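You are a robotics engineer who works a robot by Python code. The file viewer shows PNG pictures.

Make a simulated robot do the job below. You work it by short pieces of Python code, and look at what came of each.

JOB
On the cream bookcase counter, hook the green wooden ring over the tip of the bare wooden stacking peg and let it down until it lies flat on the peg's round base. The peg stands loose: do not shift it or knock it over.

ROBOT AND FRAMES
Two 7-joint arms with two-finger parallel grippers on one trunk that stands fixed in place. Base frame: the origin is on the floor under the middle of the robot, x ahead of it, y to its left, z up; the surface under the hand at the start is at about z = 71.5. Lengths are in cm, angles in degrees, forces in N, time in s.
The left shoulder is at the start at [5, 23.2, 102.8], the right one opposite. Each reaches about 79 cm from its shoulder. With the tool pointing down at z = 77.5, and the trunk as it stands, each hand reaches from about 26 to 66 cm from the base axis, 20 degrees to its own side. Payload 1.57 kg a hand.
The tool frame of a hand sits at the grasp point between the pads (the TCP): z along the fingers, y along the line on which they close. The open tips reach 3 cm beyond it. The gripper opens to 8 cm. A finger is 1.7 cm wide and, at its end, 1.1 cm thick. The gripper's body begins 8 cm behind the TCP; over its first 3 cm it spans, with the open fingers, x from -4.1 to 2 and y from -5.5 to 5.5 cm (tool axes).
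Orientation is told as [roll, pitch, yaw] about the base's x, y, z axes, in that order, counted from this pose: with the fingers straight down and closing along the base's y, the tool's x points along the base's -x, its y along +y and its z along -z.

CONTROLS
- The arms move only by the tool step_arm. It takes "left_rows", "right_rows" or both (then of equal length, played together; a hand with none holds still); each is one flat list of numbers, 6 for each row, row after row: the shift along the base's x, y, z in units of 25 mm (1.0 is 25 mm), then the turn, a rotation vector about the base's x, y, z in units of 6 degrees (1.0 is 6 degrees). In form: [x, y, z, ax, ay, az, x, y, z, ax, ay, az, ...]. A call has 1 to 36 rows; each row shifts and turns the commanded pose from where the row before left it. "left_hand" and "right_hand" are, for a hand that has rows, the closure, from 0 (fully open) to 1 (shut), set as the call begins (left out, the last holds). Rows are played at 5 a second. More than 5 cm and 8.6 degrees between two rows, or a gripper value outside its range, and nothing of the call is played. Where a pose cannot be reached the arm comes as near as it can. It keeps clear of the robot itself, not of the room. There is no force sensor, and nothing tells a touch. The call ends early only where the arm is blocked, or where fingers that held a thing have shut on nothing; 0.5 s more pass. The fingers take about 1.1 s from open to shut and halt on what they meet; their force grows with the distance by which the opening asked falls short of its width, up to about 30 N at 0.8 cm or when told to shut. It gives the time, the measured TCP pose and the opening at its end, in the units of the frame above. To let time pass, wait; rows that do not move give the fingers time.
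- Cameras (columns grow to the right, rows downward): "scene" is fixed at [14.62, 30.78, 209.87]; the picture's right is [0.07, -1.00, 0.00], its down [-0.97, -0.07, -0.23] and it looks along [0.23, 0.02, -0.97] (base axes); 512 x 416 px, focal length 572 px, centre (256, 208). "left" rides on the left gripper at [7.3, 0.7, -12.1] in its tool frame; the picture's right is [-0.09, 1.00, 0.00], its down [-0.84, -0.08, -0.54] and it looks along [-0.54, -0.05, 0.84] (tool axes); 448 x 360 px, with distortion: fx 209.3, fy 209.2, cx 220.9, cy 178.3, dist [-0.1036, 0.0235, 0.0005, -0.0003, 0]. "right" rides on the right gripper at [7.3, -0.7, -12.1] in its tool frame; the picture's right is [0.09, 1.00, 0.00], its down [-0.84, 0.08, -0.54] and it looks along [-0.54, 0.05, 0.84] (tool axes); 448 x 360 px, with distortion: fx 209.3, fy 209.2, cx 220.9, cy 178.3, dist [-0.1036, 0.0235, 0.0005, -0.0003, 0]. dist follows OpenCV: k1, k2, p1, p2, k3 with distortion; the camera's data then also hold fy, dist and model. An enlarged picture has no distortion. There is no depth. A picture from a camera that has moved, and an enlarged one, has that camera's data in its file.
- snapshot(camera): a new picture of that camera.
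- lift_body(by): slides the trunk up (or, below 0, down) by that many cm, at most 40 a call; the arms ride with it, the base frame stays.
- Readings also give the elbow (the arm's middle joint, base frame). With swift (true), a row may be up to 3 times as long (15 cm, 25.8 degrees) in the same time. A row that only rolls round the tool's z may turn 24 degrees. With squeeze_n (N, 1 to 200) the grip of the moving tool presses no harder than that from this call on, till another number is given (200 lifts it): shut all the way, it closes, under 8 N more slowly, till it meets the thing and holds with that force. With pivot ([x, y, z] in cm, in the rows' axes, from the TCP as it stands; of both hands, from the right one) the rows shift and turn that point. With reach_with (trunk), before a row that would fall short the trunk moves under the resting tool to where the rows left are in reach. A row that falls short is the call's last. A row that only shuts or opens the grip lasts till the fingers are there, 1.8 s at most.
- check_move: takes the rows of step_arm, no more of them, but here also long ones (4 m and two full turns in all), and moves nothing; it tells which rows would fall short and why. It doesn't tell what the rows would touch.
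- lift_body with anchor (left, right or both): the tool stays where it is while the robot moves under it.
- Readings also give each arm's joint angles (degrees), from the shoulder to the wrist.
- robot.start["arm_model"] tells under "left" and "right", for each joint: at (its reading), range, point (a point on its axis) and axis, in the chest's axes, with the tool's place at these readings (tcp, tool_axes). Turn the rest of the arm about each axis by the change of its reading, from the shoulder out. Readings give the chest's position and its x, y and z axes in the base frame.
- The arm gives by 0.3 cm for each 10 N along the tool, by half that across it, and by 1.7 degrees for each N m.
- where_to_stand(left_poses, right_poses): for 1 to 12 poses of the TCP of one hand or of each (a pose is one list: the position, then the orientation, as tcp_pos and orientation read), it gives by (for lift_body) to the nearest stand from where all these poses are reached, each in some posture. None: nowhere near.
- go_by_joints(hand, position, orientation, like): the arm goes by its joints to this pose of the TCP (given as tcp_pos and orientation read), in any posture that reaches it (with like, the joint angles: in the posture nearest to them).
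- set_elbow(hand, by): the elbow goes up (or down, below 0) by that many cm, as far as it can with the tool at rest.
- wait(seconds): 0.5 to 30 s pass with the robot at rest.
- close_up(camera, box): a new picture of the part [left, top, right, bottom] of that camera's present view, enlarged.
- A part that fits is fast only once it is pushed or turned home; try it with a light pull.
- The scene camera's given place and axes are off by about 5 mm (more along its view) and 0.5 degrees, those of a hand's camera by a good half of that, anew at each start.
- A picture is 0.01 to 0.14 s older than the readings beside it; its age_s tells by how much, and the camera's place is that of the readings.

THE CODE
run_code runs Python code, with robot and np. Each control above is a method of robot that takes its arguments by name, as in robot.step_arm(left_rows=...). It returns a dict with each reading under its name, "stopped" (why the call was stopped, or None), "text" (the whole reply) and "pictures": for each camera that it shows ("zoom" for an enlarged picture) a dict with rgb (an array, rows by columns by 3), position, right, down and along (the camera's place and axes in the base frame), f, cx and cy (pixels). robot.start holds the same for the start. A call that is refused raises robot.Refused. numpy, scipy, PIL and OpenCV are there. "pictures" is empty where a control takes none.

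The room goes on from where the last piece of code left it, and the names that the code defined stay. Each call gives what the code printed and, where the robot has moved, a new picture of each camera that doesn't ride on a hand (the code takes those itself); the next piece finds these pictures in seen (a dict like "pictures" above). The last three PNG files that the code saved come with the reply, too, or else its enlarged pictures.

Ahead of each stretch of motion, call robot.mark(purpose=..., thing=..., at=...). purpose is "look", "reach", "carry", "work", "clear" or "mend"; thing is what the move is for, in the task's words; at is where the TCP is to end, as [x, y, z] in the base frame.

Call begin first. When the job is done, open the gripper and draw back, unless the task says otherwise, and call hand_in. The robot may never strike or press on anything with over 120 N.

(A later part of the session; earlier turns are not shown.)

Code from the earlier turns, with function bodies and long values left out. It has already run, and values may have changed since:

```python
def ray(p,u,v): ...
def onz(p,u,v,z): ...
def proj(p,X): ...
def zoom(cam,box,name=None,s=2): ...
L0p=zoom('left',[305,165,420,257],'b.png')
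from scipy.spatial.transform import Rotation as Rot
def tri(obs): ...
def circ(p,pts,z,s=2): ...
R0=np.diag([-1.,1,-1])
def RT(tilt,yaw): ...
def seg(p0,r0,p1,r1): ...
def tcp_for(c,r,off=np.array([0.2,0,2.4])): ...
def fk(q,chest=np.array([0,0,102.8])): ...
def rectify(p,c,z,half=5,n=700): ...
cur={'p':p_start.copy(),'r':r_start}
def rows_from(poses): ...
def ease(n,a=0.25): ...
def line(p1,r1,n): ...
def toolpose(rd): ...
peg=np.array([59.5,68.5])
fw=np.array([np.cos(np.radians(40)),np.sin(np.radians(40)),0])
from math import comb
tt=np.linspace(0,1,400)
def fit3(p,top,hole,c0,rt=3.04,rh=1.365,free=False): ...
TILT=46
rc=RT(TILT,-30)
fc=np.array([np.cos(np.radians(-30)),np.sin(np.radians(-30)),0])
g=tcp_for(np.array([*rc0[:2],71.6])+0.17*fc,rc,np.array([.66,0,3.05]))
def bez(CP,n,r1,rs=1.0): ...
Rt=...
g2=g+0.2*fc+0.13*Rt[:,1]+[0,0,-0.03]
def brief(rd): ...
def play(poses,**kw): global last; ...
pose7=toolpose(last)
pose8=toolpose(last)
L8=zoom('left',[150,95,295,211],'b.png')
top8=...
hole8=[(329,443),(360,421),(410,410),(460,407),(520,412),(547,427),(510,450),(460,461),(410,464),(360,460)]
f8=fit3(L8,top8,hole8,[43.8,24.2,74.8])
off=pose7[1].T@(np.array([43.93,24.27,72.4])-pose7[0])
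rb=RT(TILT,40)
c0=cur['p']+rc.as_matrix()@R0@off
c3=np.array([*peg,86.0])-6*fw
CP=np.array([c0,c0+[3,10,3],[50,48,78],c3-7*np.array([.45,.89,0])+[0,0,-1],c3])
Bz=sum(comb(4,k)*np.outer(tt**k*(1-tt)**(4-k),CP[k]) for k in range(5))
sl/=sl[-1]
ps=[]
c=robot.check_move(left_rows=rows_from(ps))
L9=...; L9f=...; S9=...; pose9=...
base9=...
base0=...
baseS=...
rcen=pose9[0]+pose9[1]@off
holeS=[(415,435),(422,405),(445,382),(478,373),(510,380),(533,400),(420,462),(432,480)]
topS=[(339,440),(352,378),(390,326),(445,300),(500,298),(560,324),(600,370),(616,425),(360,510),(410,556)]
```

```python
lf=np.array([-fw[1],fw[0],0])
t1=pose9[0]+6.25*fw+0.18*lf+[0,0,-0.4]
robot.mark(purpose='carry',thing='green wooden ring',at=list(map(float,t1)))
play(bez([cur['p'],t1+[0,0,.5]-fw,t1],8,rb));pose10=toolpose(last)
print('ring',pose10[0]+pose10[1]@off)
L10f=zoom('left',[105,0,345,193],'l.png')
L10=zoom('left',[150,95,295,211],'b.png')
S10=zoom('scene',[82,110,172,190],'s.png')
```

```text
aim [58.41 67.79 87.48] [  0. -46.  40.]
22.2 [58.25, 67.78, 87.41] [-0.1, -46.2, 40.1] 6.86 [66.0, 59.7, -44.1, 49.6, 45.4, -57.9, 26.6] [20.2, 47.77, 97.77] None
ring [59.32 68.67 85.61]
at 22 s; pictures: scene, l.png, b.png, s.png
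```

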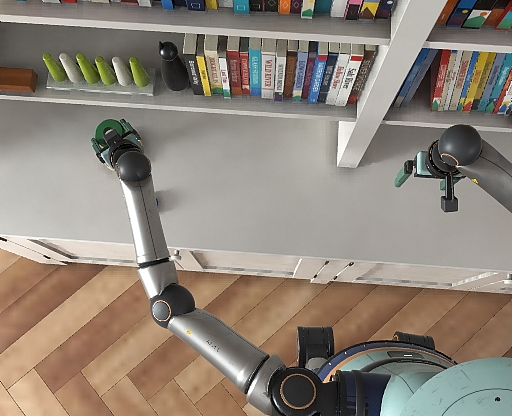

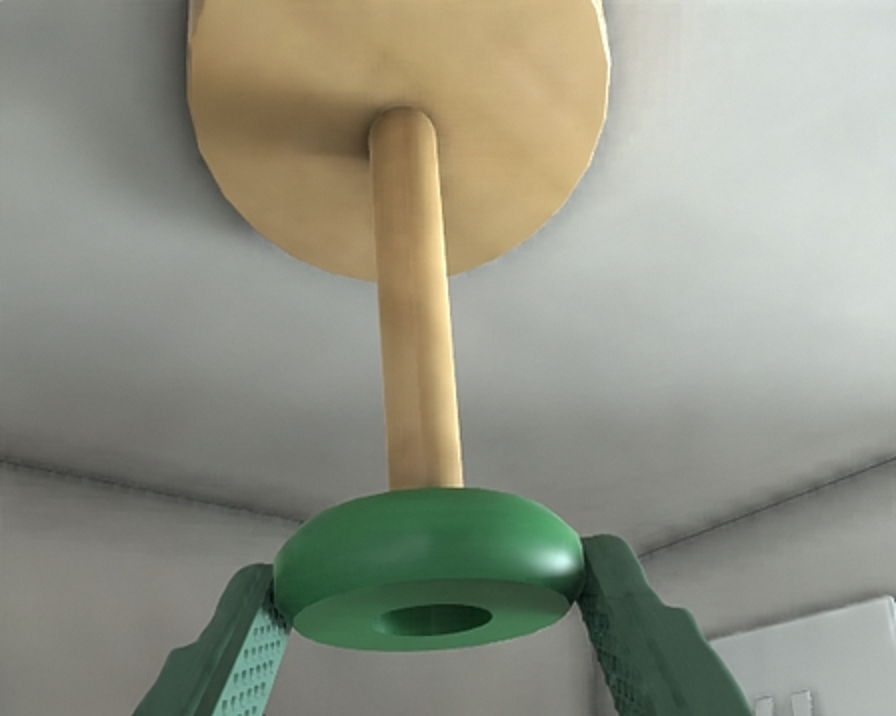

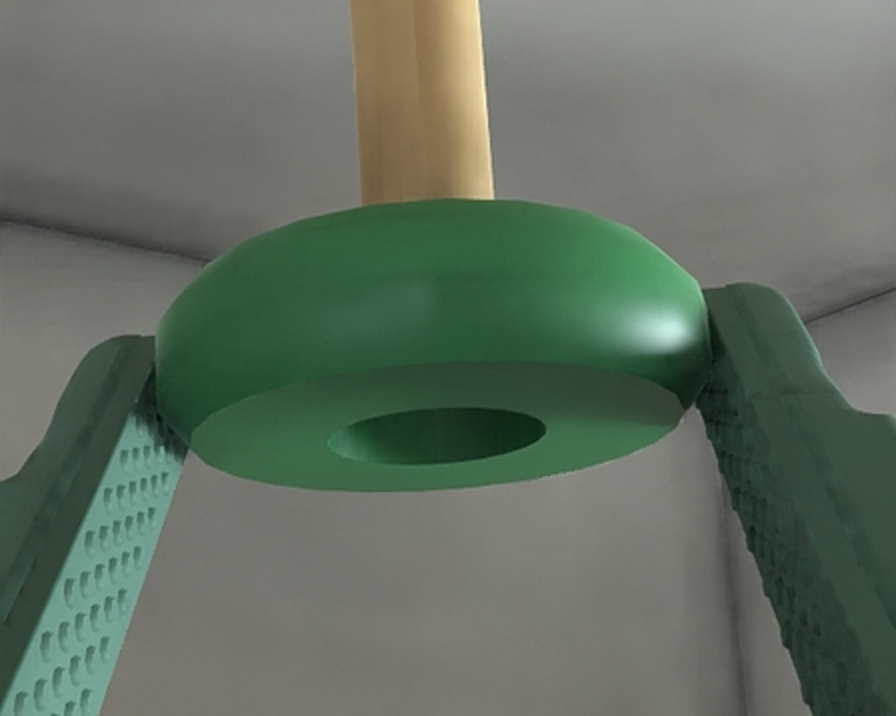

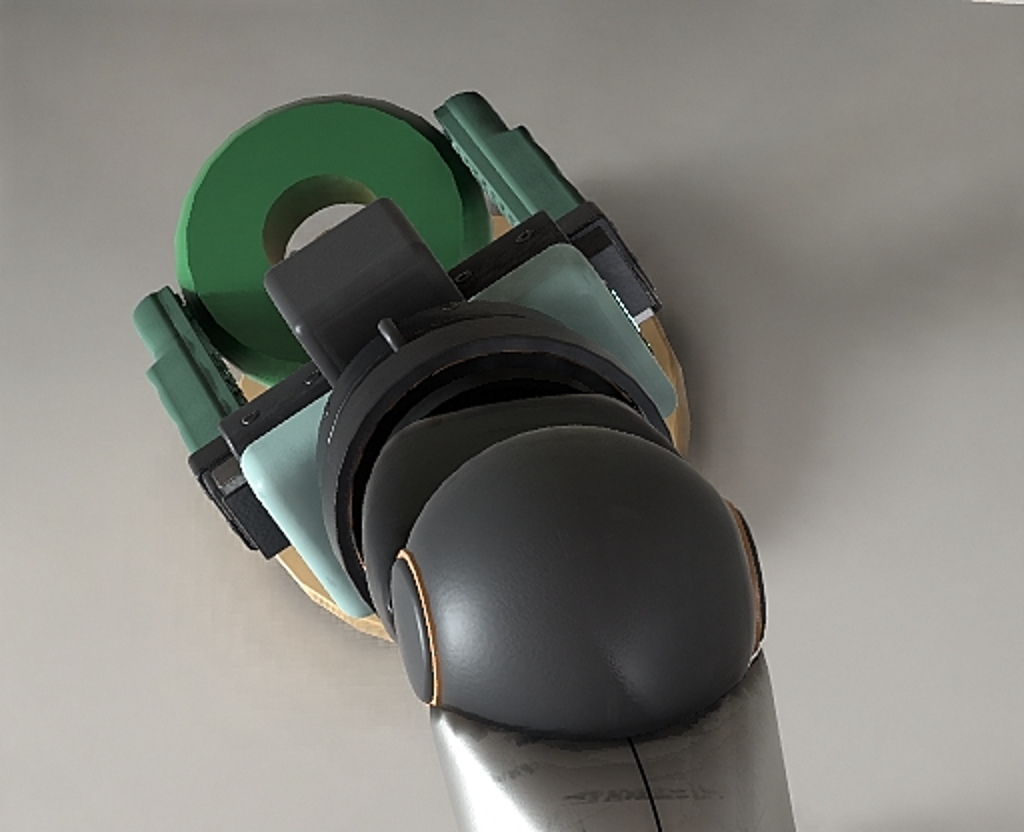

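```python
rcen=pose10[0]+pose10[1]@off;htop=pose10[0]+pose10[1]@np.array([-.58,.04,1.91])
print('scene ring',circ(S10,[(262,237),(268,210),(292,184),(325,174),(357,181),(378,198),(268,263)],rcen[2]+.9),'peg 58.84 68.0')
base10=[(188,90),(199,148),(222,193),(258,232),(305,262),(360,279),(450,276),(500,257),(545,226),(580,183),(603,130),(610,72)]
for z in (72.8,73,73.2): print(z,circ(L10f,base10,z))
print('htop',htop)
def edges(p,v,u0,u1):
    im=p['rgb'].astype(float);s=(im[v-1:v+2,:,0]-im[v-1:v+2,:,2]).mean(0);gr=np.abs(np.diff(im[v-1:v+2].mean(0),axis=0)).sum(1)
    out=[]
    for u in (u0,u1):
        k=u-3+gr[u-3:u+3].argmax();w=gr[k-1:k+2];out.append((w*(np.arange(k-1,k+2)+1)).sum()/w.sum())
    return out
def pegdir(p,rows):
    o=[]
    for v,u0,u1 in rows:
        e=edges(p,v//2,u0//2,u1//2);an=[np.arctan2(*ray(p,u,v//2+.5)[1::-1]) for u in e];o.append([np.degrees(np.mean(an)),np.sin(abs(an[1]-an[0])/2)])
    return np.array(o)
for p,rows in ((L10,[(20,351,481),(100,356,488),(180,361,493)]),(L9,[(20,398,492),(100,403,498),(180,408,504)])):
    o=pegdir(p,rows);m=o.mean(0);print(o[:,0],1/o[:,1],[p['position'][:2]+r/m[1]*np.array([np.cos(np.radians(m[0])),np.sin(np.radians(m[0]))]) for r in (.85,.87)])
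d=htop-L10['position'];print(np.degrees(np.arctan2(d[1],d[0])),np.hypot(*d[:2]))
```

```text
scene ring (array([58.6 , 67.75,  1.39]), np.float64(0.009808809050706913)) peg 58.84 68.0
72.8 (array([59.78, 69.11,  5.45]), np.float64(0.04344185222323915))
73 (array([59.64, 69.01,  5.39]), np.float64(0.04294875514083607))
73.2 (array([59.5 , 68.9 ,  5.33]), np.float64(0.04245565806348406))
htop [59.59 68.95 86.51]
[37.7  37.72 37.67] [17.82 17.99 17.76] [array([59.31, 68.72]), array([59.59, 68.94])]
[39.17 39.14 39.13] [24.25 24.36 24.49] [array([58.88, 68.22]), array([59.26, 68.52])]
37.75072332951374 15.540995819247117
at 22 s; pictures: none, as the robot has not moved
```

```python
t2=np.array([58.48,67.95,84.2])
robot.mark(purpose='carry',thing='green wooden ring',at=[58.48,67.95,75.8])
play(bez([cur['p'],[*t2[:2],87.0],[*t2[:2],86.5],t2],7,rb));pose11=toolpose(last)
print('ring',pose11[0]+pose11[1]@off)
L11f=zoom('left',[105,0,345,193],'l.png')
L11=zoom('left',[150,95,295,211],'b.png')
S11=zoom('scene',[82,110,172,190],'s.png')
```

```text
aim [58.48 67.95 84.2 ] [  0. -46.  40.]
23.9 [58.42, 67.92, 84.19] [-0.2, -46.3, 40.2] 6.86 [62.5, 58.5, -44.0, 47.4, 45.4, -53.5, 27.3] [20.23, 47.31, 96.29] None
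ring [59.49 68.81 82.39]
at 24 s; pictures: scene, l.png, b.png, s.png
```

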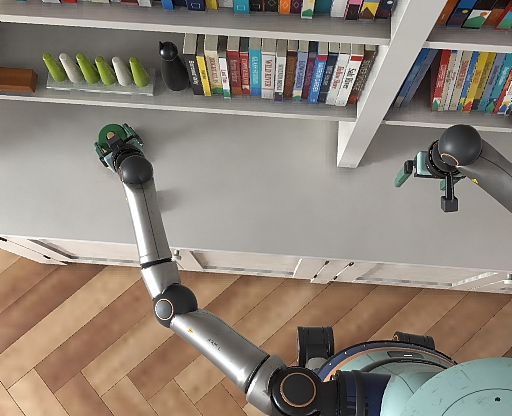

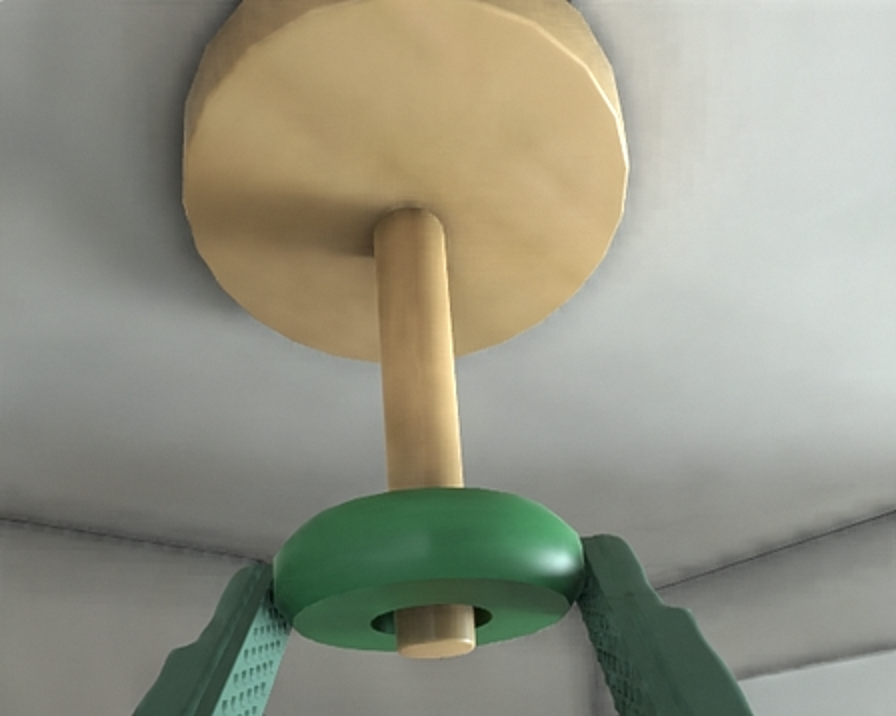

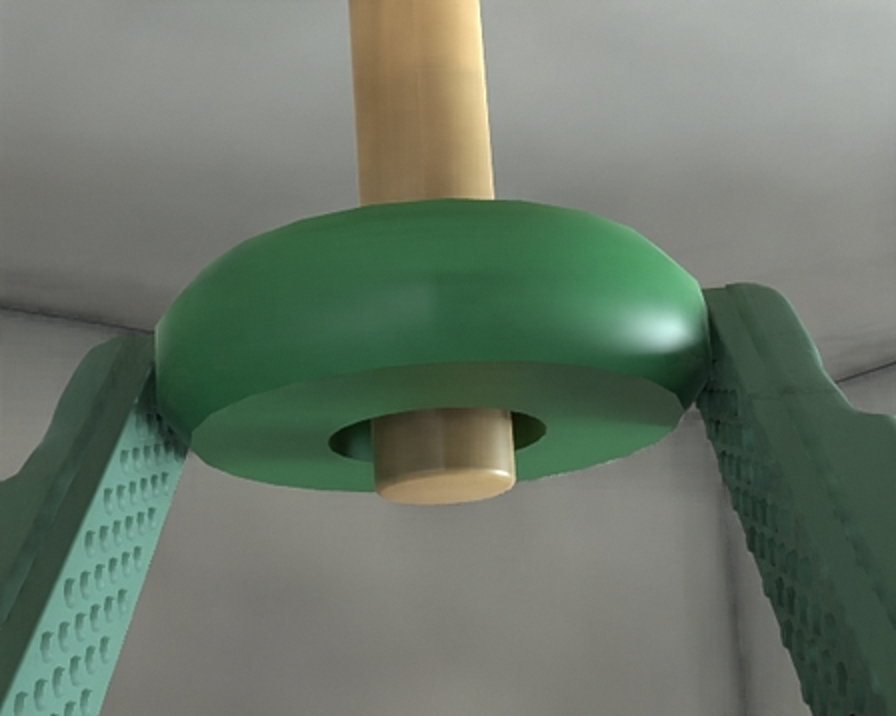

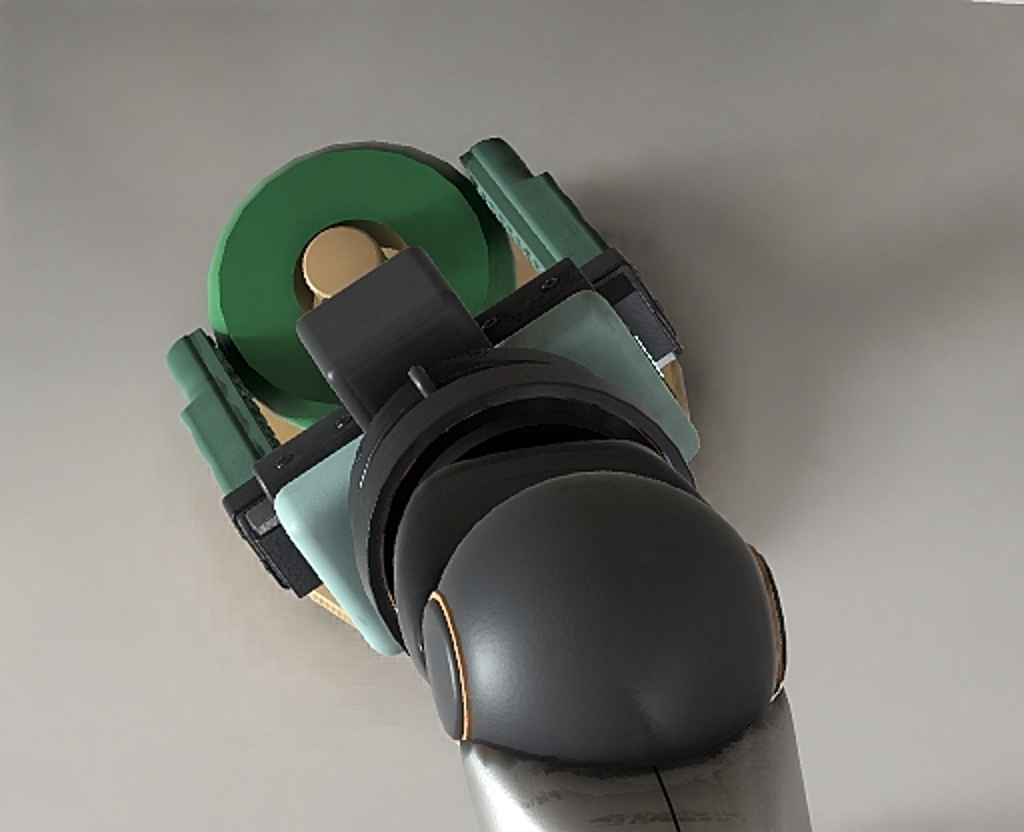

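```python
rcen=pose11[0]+pose11[1]@off
Sz=zoom('scene',[96,118,132,154],'s.png')
print('scene ring',circ(S11,[(293,285),(298,260),(310,243),(360,222),(385,229),(406,246),(299,311)],rcen[2]+.9),'peg',onz(S11,171,130.5,rcen[2]+.9+.62))
base11=[(184,195),(190,140),(215,85),(258,37),(320,4),(500,4),(560,35),(600,85),(626,160),(620,225),(590,280),(540,325),(460,357),(380,361),(300,340),(230,293),(197,245)]
for z in (72.8,73,73.2): print(z,circ(L11f,base11,z))
# base thickness from the near side wall in the earlier picture
Xt=onz(L9f,425/2,108/2,73.05);d=ray(L9f,423/2,69/2);s=np.hypot(*(Xt-L9f['position'])[:2])/np.hypot(*d[:2]);print(Xt,L9f['position']+s*d)
print(robot.check_move(left_rows=rows_from(line([58.65,68.05,75.6],rb,12)))['text'])
```

```text
scene ring (array([58.66, 67.9 ,  1.39]), np.float64(0.014527918739644763)) peg [58.9  68.06 83.91]
72.8 (array([59.81, 69.14,  5.49]), np.float64(0.11127900896191001))
73 (array([59.63, 69.01,  5.42]), np.float64(0.10973881503538152))
73.2 (array([59.46, 68.88,  5.34]), np.float64(0.10819862112558987))
[55.34 65.67 73.05] [55.33 65.69 71.85]
every row is in reach
at 24 s; pictures: scene, s.png
```

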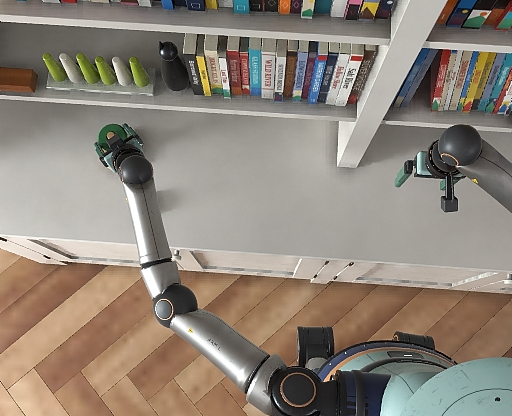

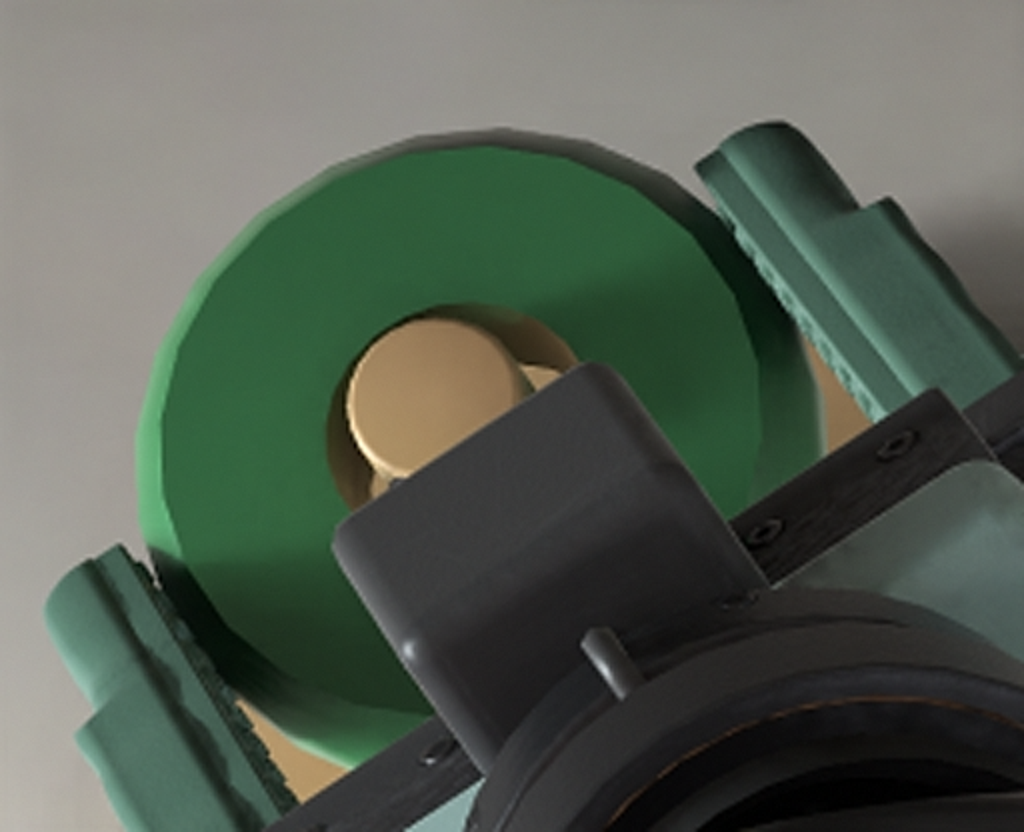

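```python
t3=np.array([58.65,68.09,75.6])
robot.mark(purpose='carry',thing='green wooden ring',at=list(map(float,t3)))
play(bez([cur['p'],[*t3[:2],83.5],[*t3[:2],82],t3],13,rb));pose12=toolpose(last)
print('ring',pose12[0]+pose12[1]@off)
L12f=zoom('left',[115,75,335,252],'l.png')
L12=zoom('left',[140,85,305,217],'b.png')
S12=zoom('scene',[82,110,172,190],'s.png')
```

```text
aim [58.65 68.09 75.6 ] [  0. -46.  40.]
26.8 [58.54, 68.06, 75.56] [-0.2, -46.3, 40.1] 6.86 [56.0, 52.8, -43.5, 37.4, 44.7, -41.5, 26.9] [21.27, 45.76, 93.54] None
ring [59.61 68.95 73.76]
at 27 s; pictures: scene, l.png, b.png, s.png
```

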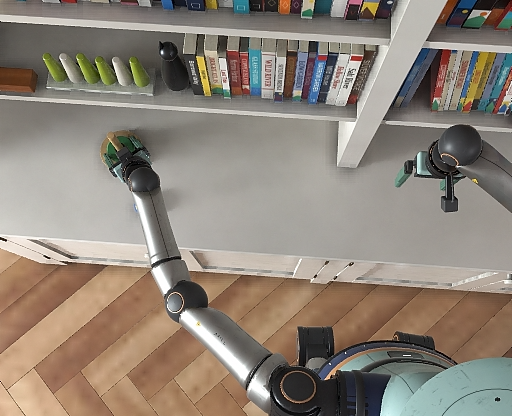

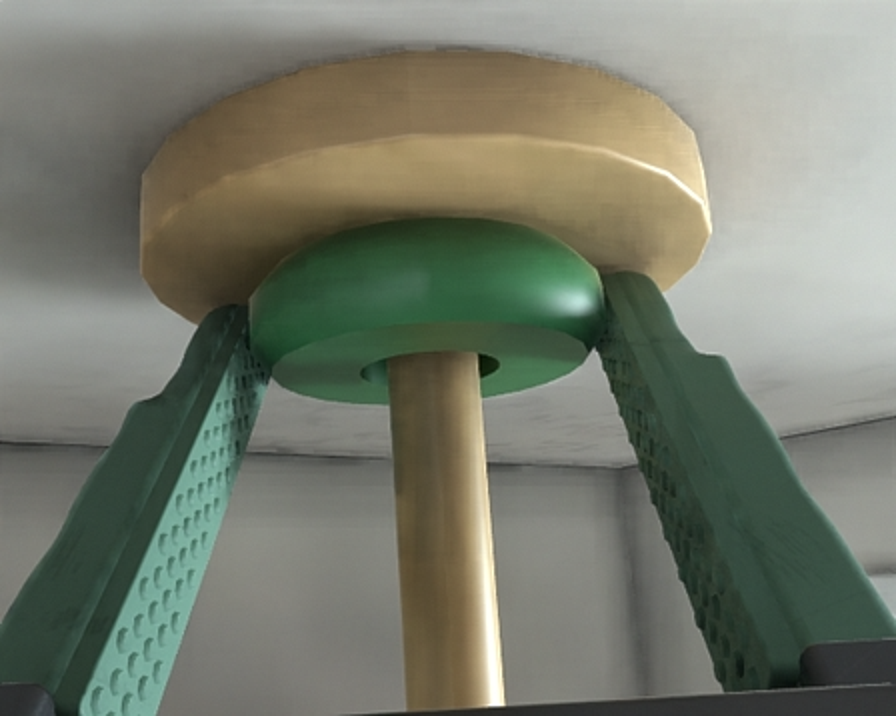

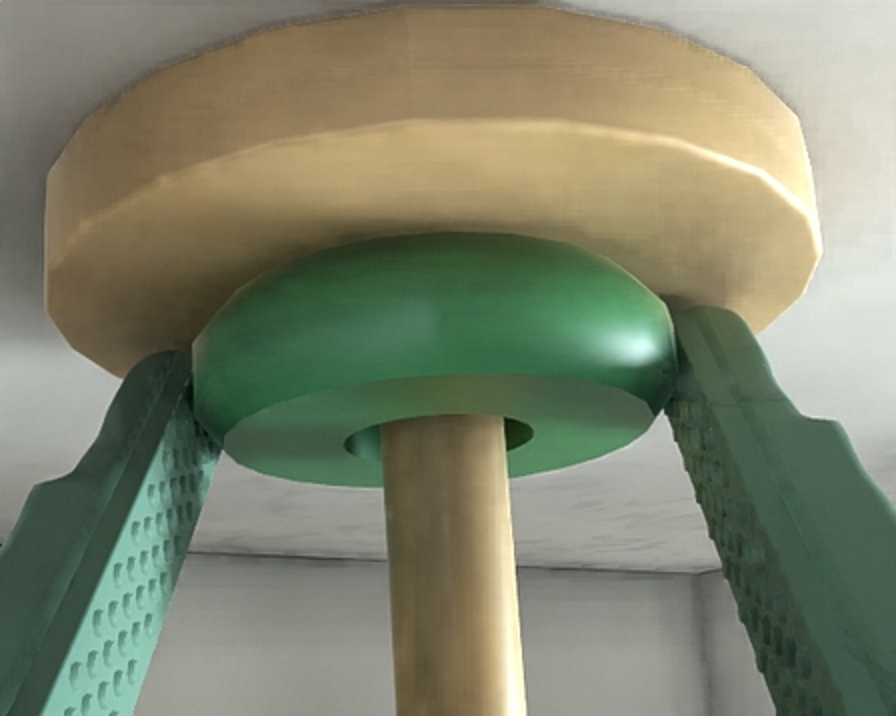

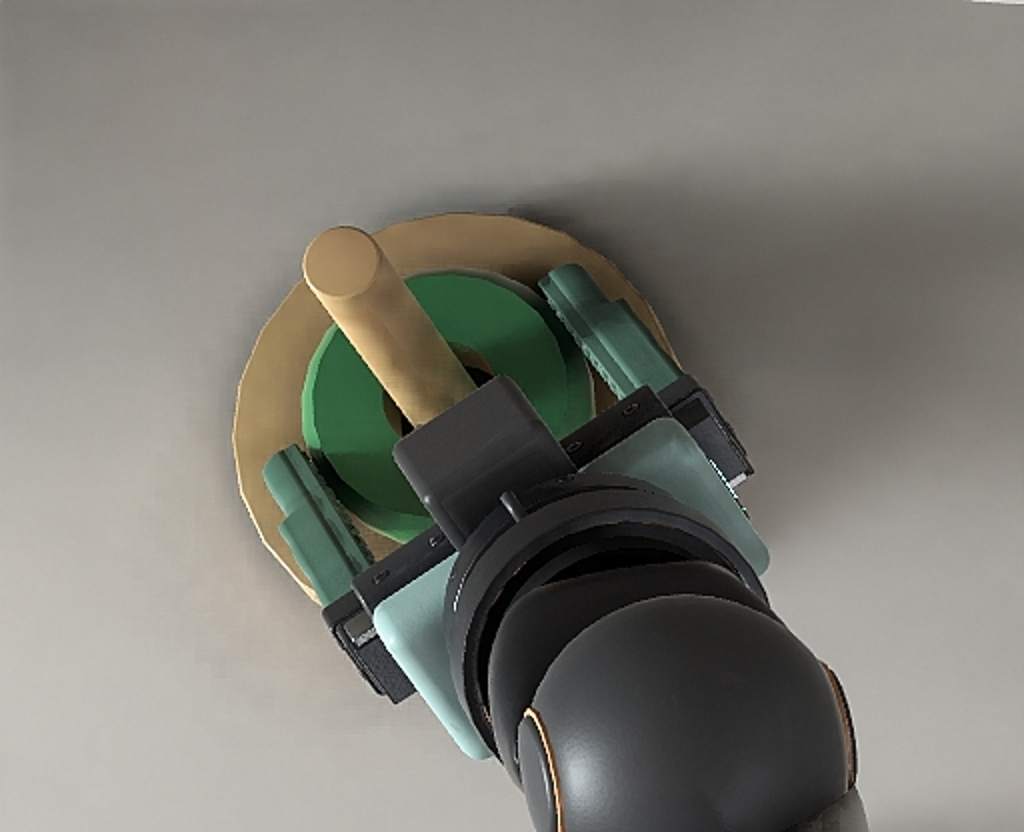

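```python
base12=[(46,311),(52,265),(90,220),(163,178),(270,142),(410,119),(555,120),(682,139),(765,172),(810,212),(821,253),(807,290),(772,326),(76,349),(120,377)]
for z in (72.6,72.7,72.8,72.9,73): print(z,circ(L12,base12,z))
Xt=onz(L12,410/2,119/2,72.8);d=ray(L12,405/2,5/2);s=np.hypot(*(Xt-L12['position'])[:2])/np.hypot(*d[:2]);print(Xt,L12['position']+s*d)
print('ring top',pose12[0]+pose12[1]@np.array([-.58,.04,1.91]),'corner',pose12[0]+pose12[1]@[.66,0,3.05])
```

```text
72.6 (array([60.76, 69.7 ,  5.84]), np.float64(0.06647061220272477))
72.7 (array([60.55, 69.54,  5.75]), np.float64(0.06540708241166904))
72.8 (array([60.34, 69.38,  5.65]), np.float64(0.06434355258405322))
72.9 (array([60.13, 69.22,  5.56]), np.float64(0.06328002281314404))
73 (array([59.93, 69.06,  5.47]), np.float64(0.06221649299743959))
[55.91 65.8  72.8 ] [55.9  65.82 71.5 ]
ring top [59.88 69.23 74.66] corner [59.88 69.18 72.98]
at 27 s; pictures: none, as the robot has not moved
```

```python
t4=t3-10*fw+[0,0,11]
ps=bez([t3,t3+[0,0,3]-1*fw,t4],11,rb)
c=robot.check_move(left_rows=rows_from(ps));print(c['text'])
robot.mark(purpose='clear',thing='green wooden ring',at=list(map(float,t4)))
play([(t3,rb)],left_hand=0)
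if last['left_grip_width']>7.8 and 'every row' in c['text']:
    play(ps)
L13=zoom('left',[115,20,335,197],'l.png')
S13=zoom('scene',[82,110,172,190],'s.png')
```

```text
every row is in reach
aim [58.65 68.09 75.6 ] [  0. -46.  40.]
27.3 [58.56, 68.05, 75.56] [-0.2, -46.3, 40.1] 8.01 [56.0, 52.8, -43.6, 37.4, 44.7, -41.6, 27.0] [21.27, 45.76, 93.54] None
aim [50.99 61.66 86.6 ] [  0. -46.  40.]
30.0 [50.93, 61.62, 86.59] [-0.2, -46.3, 40.1] 8.01 [46.1, 79.8, -42.4, 87.3, 47.9, -61.9, 52.1] [10.93, 51.88, 99.35] None
at 30 s; pictures: scene, l.png, s.png
```

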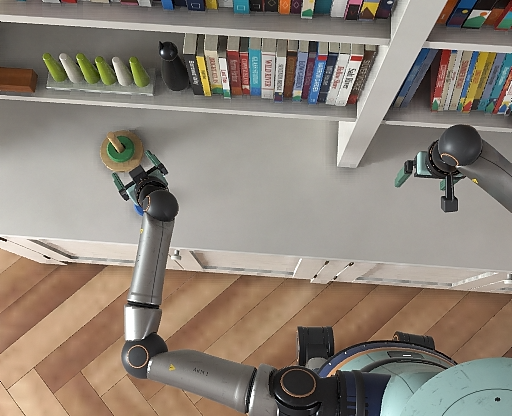

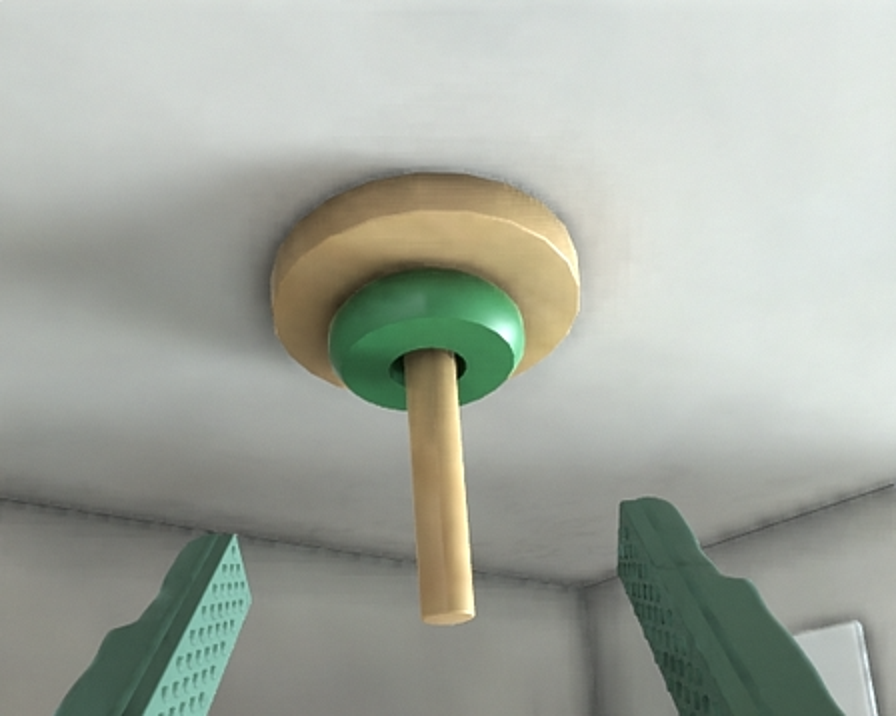

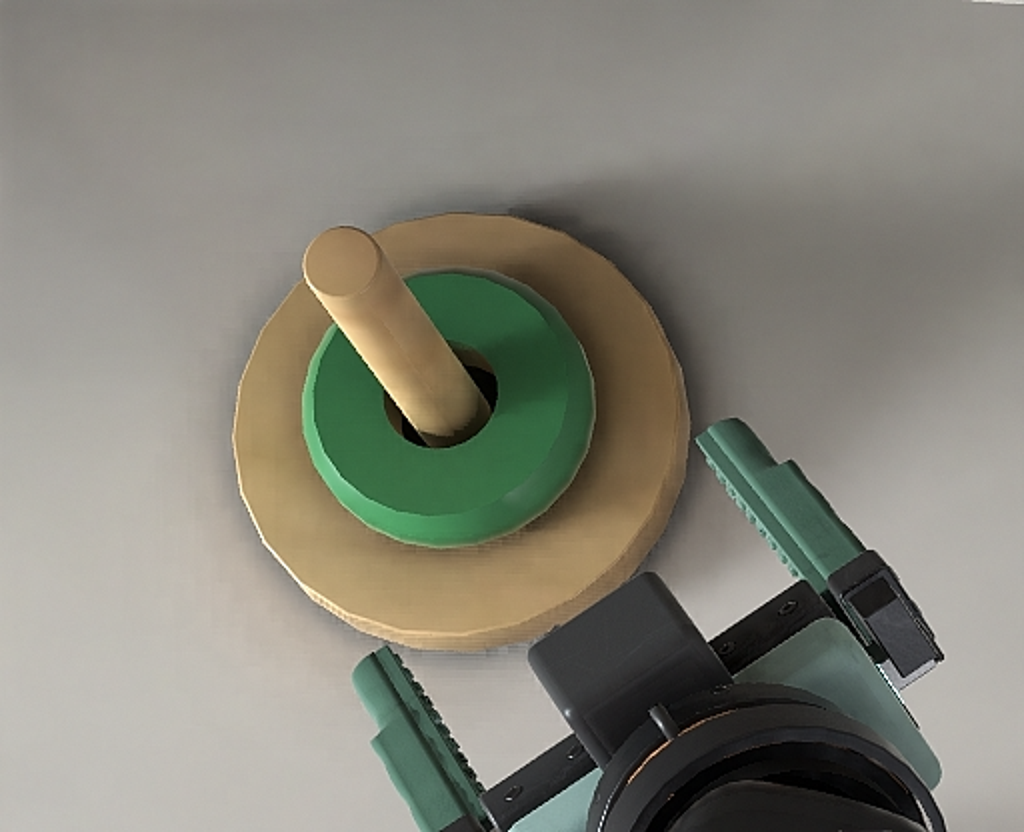

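Request:
hand_in()

```text
Handed in.
```

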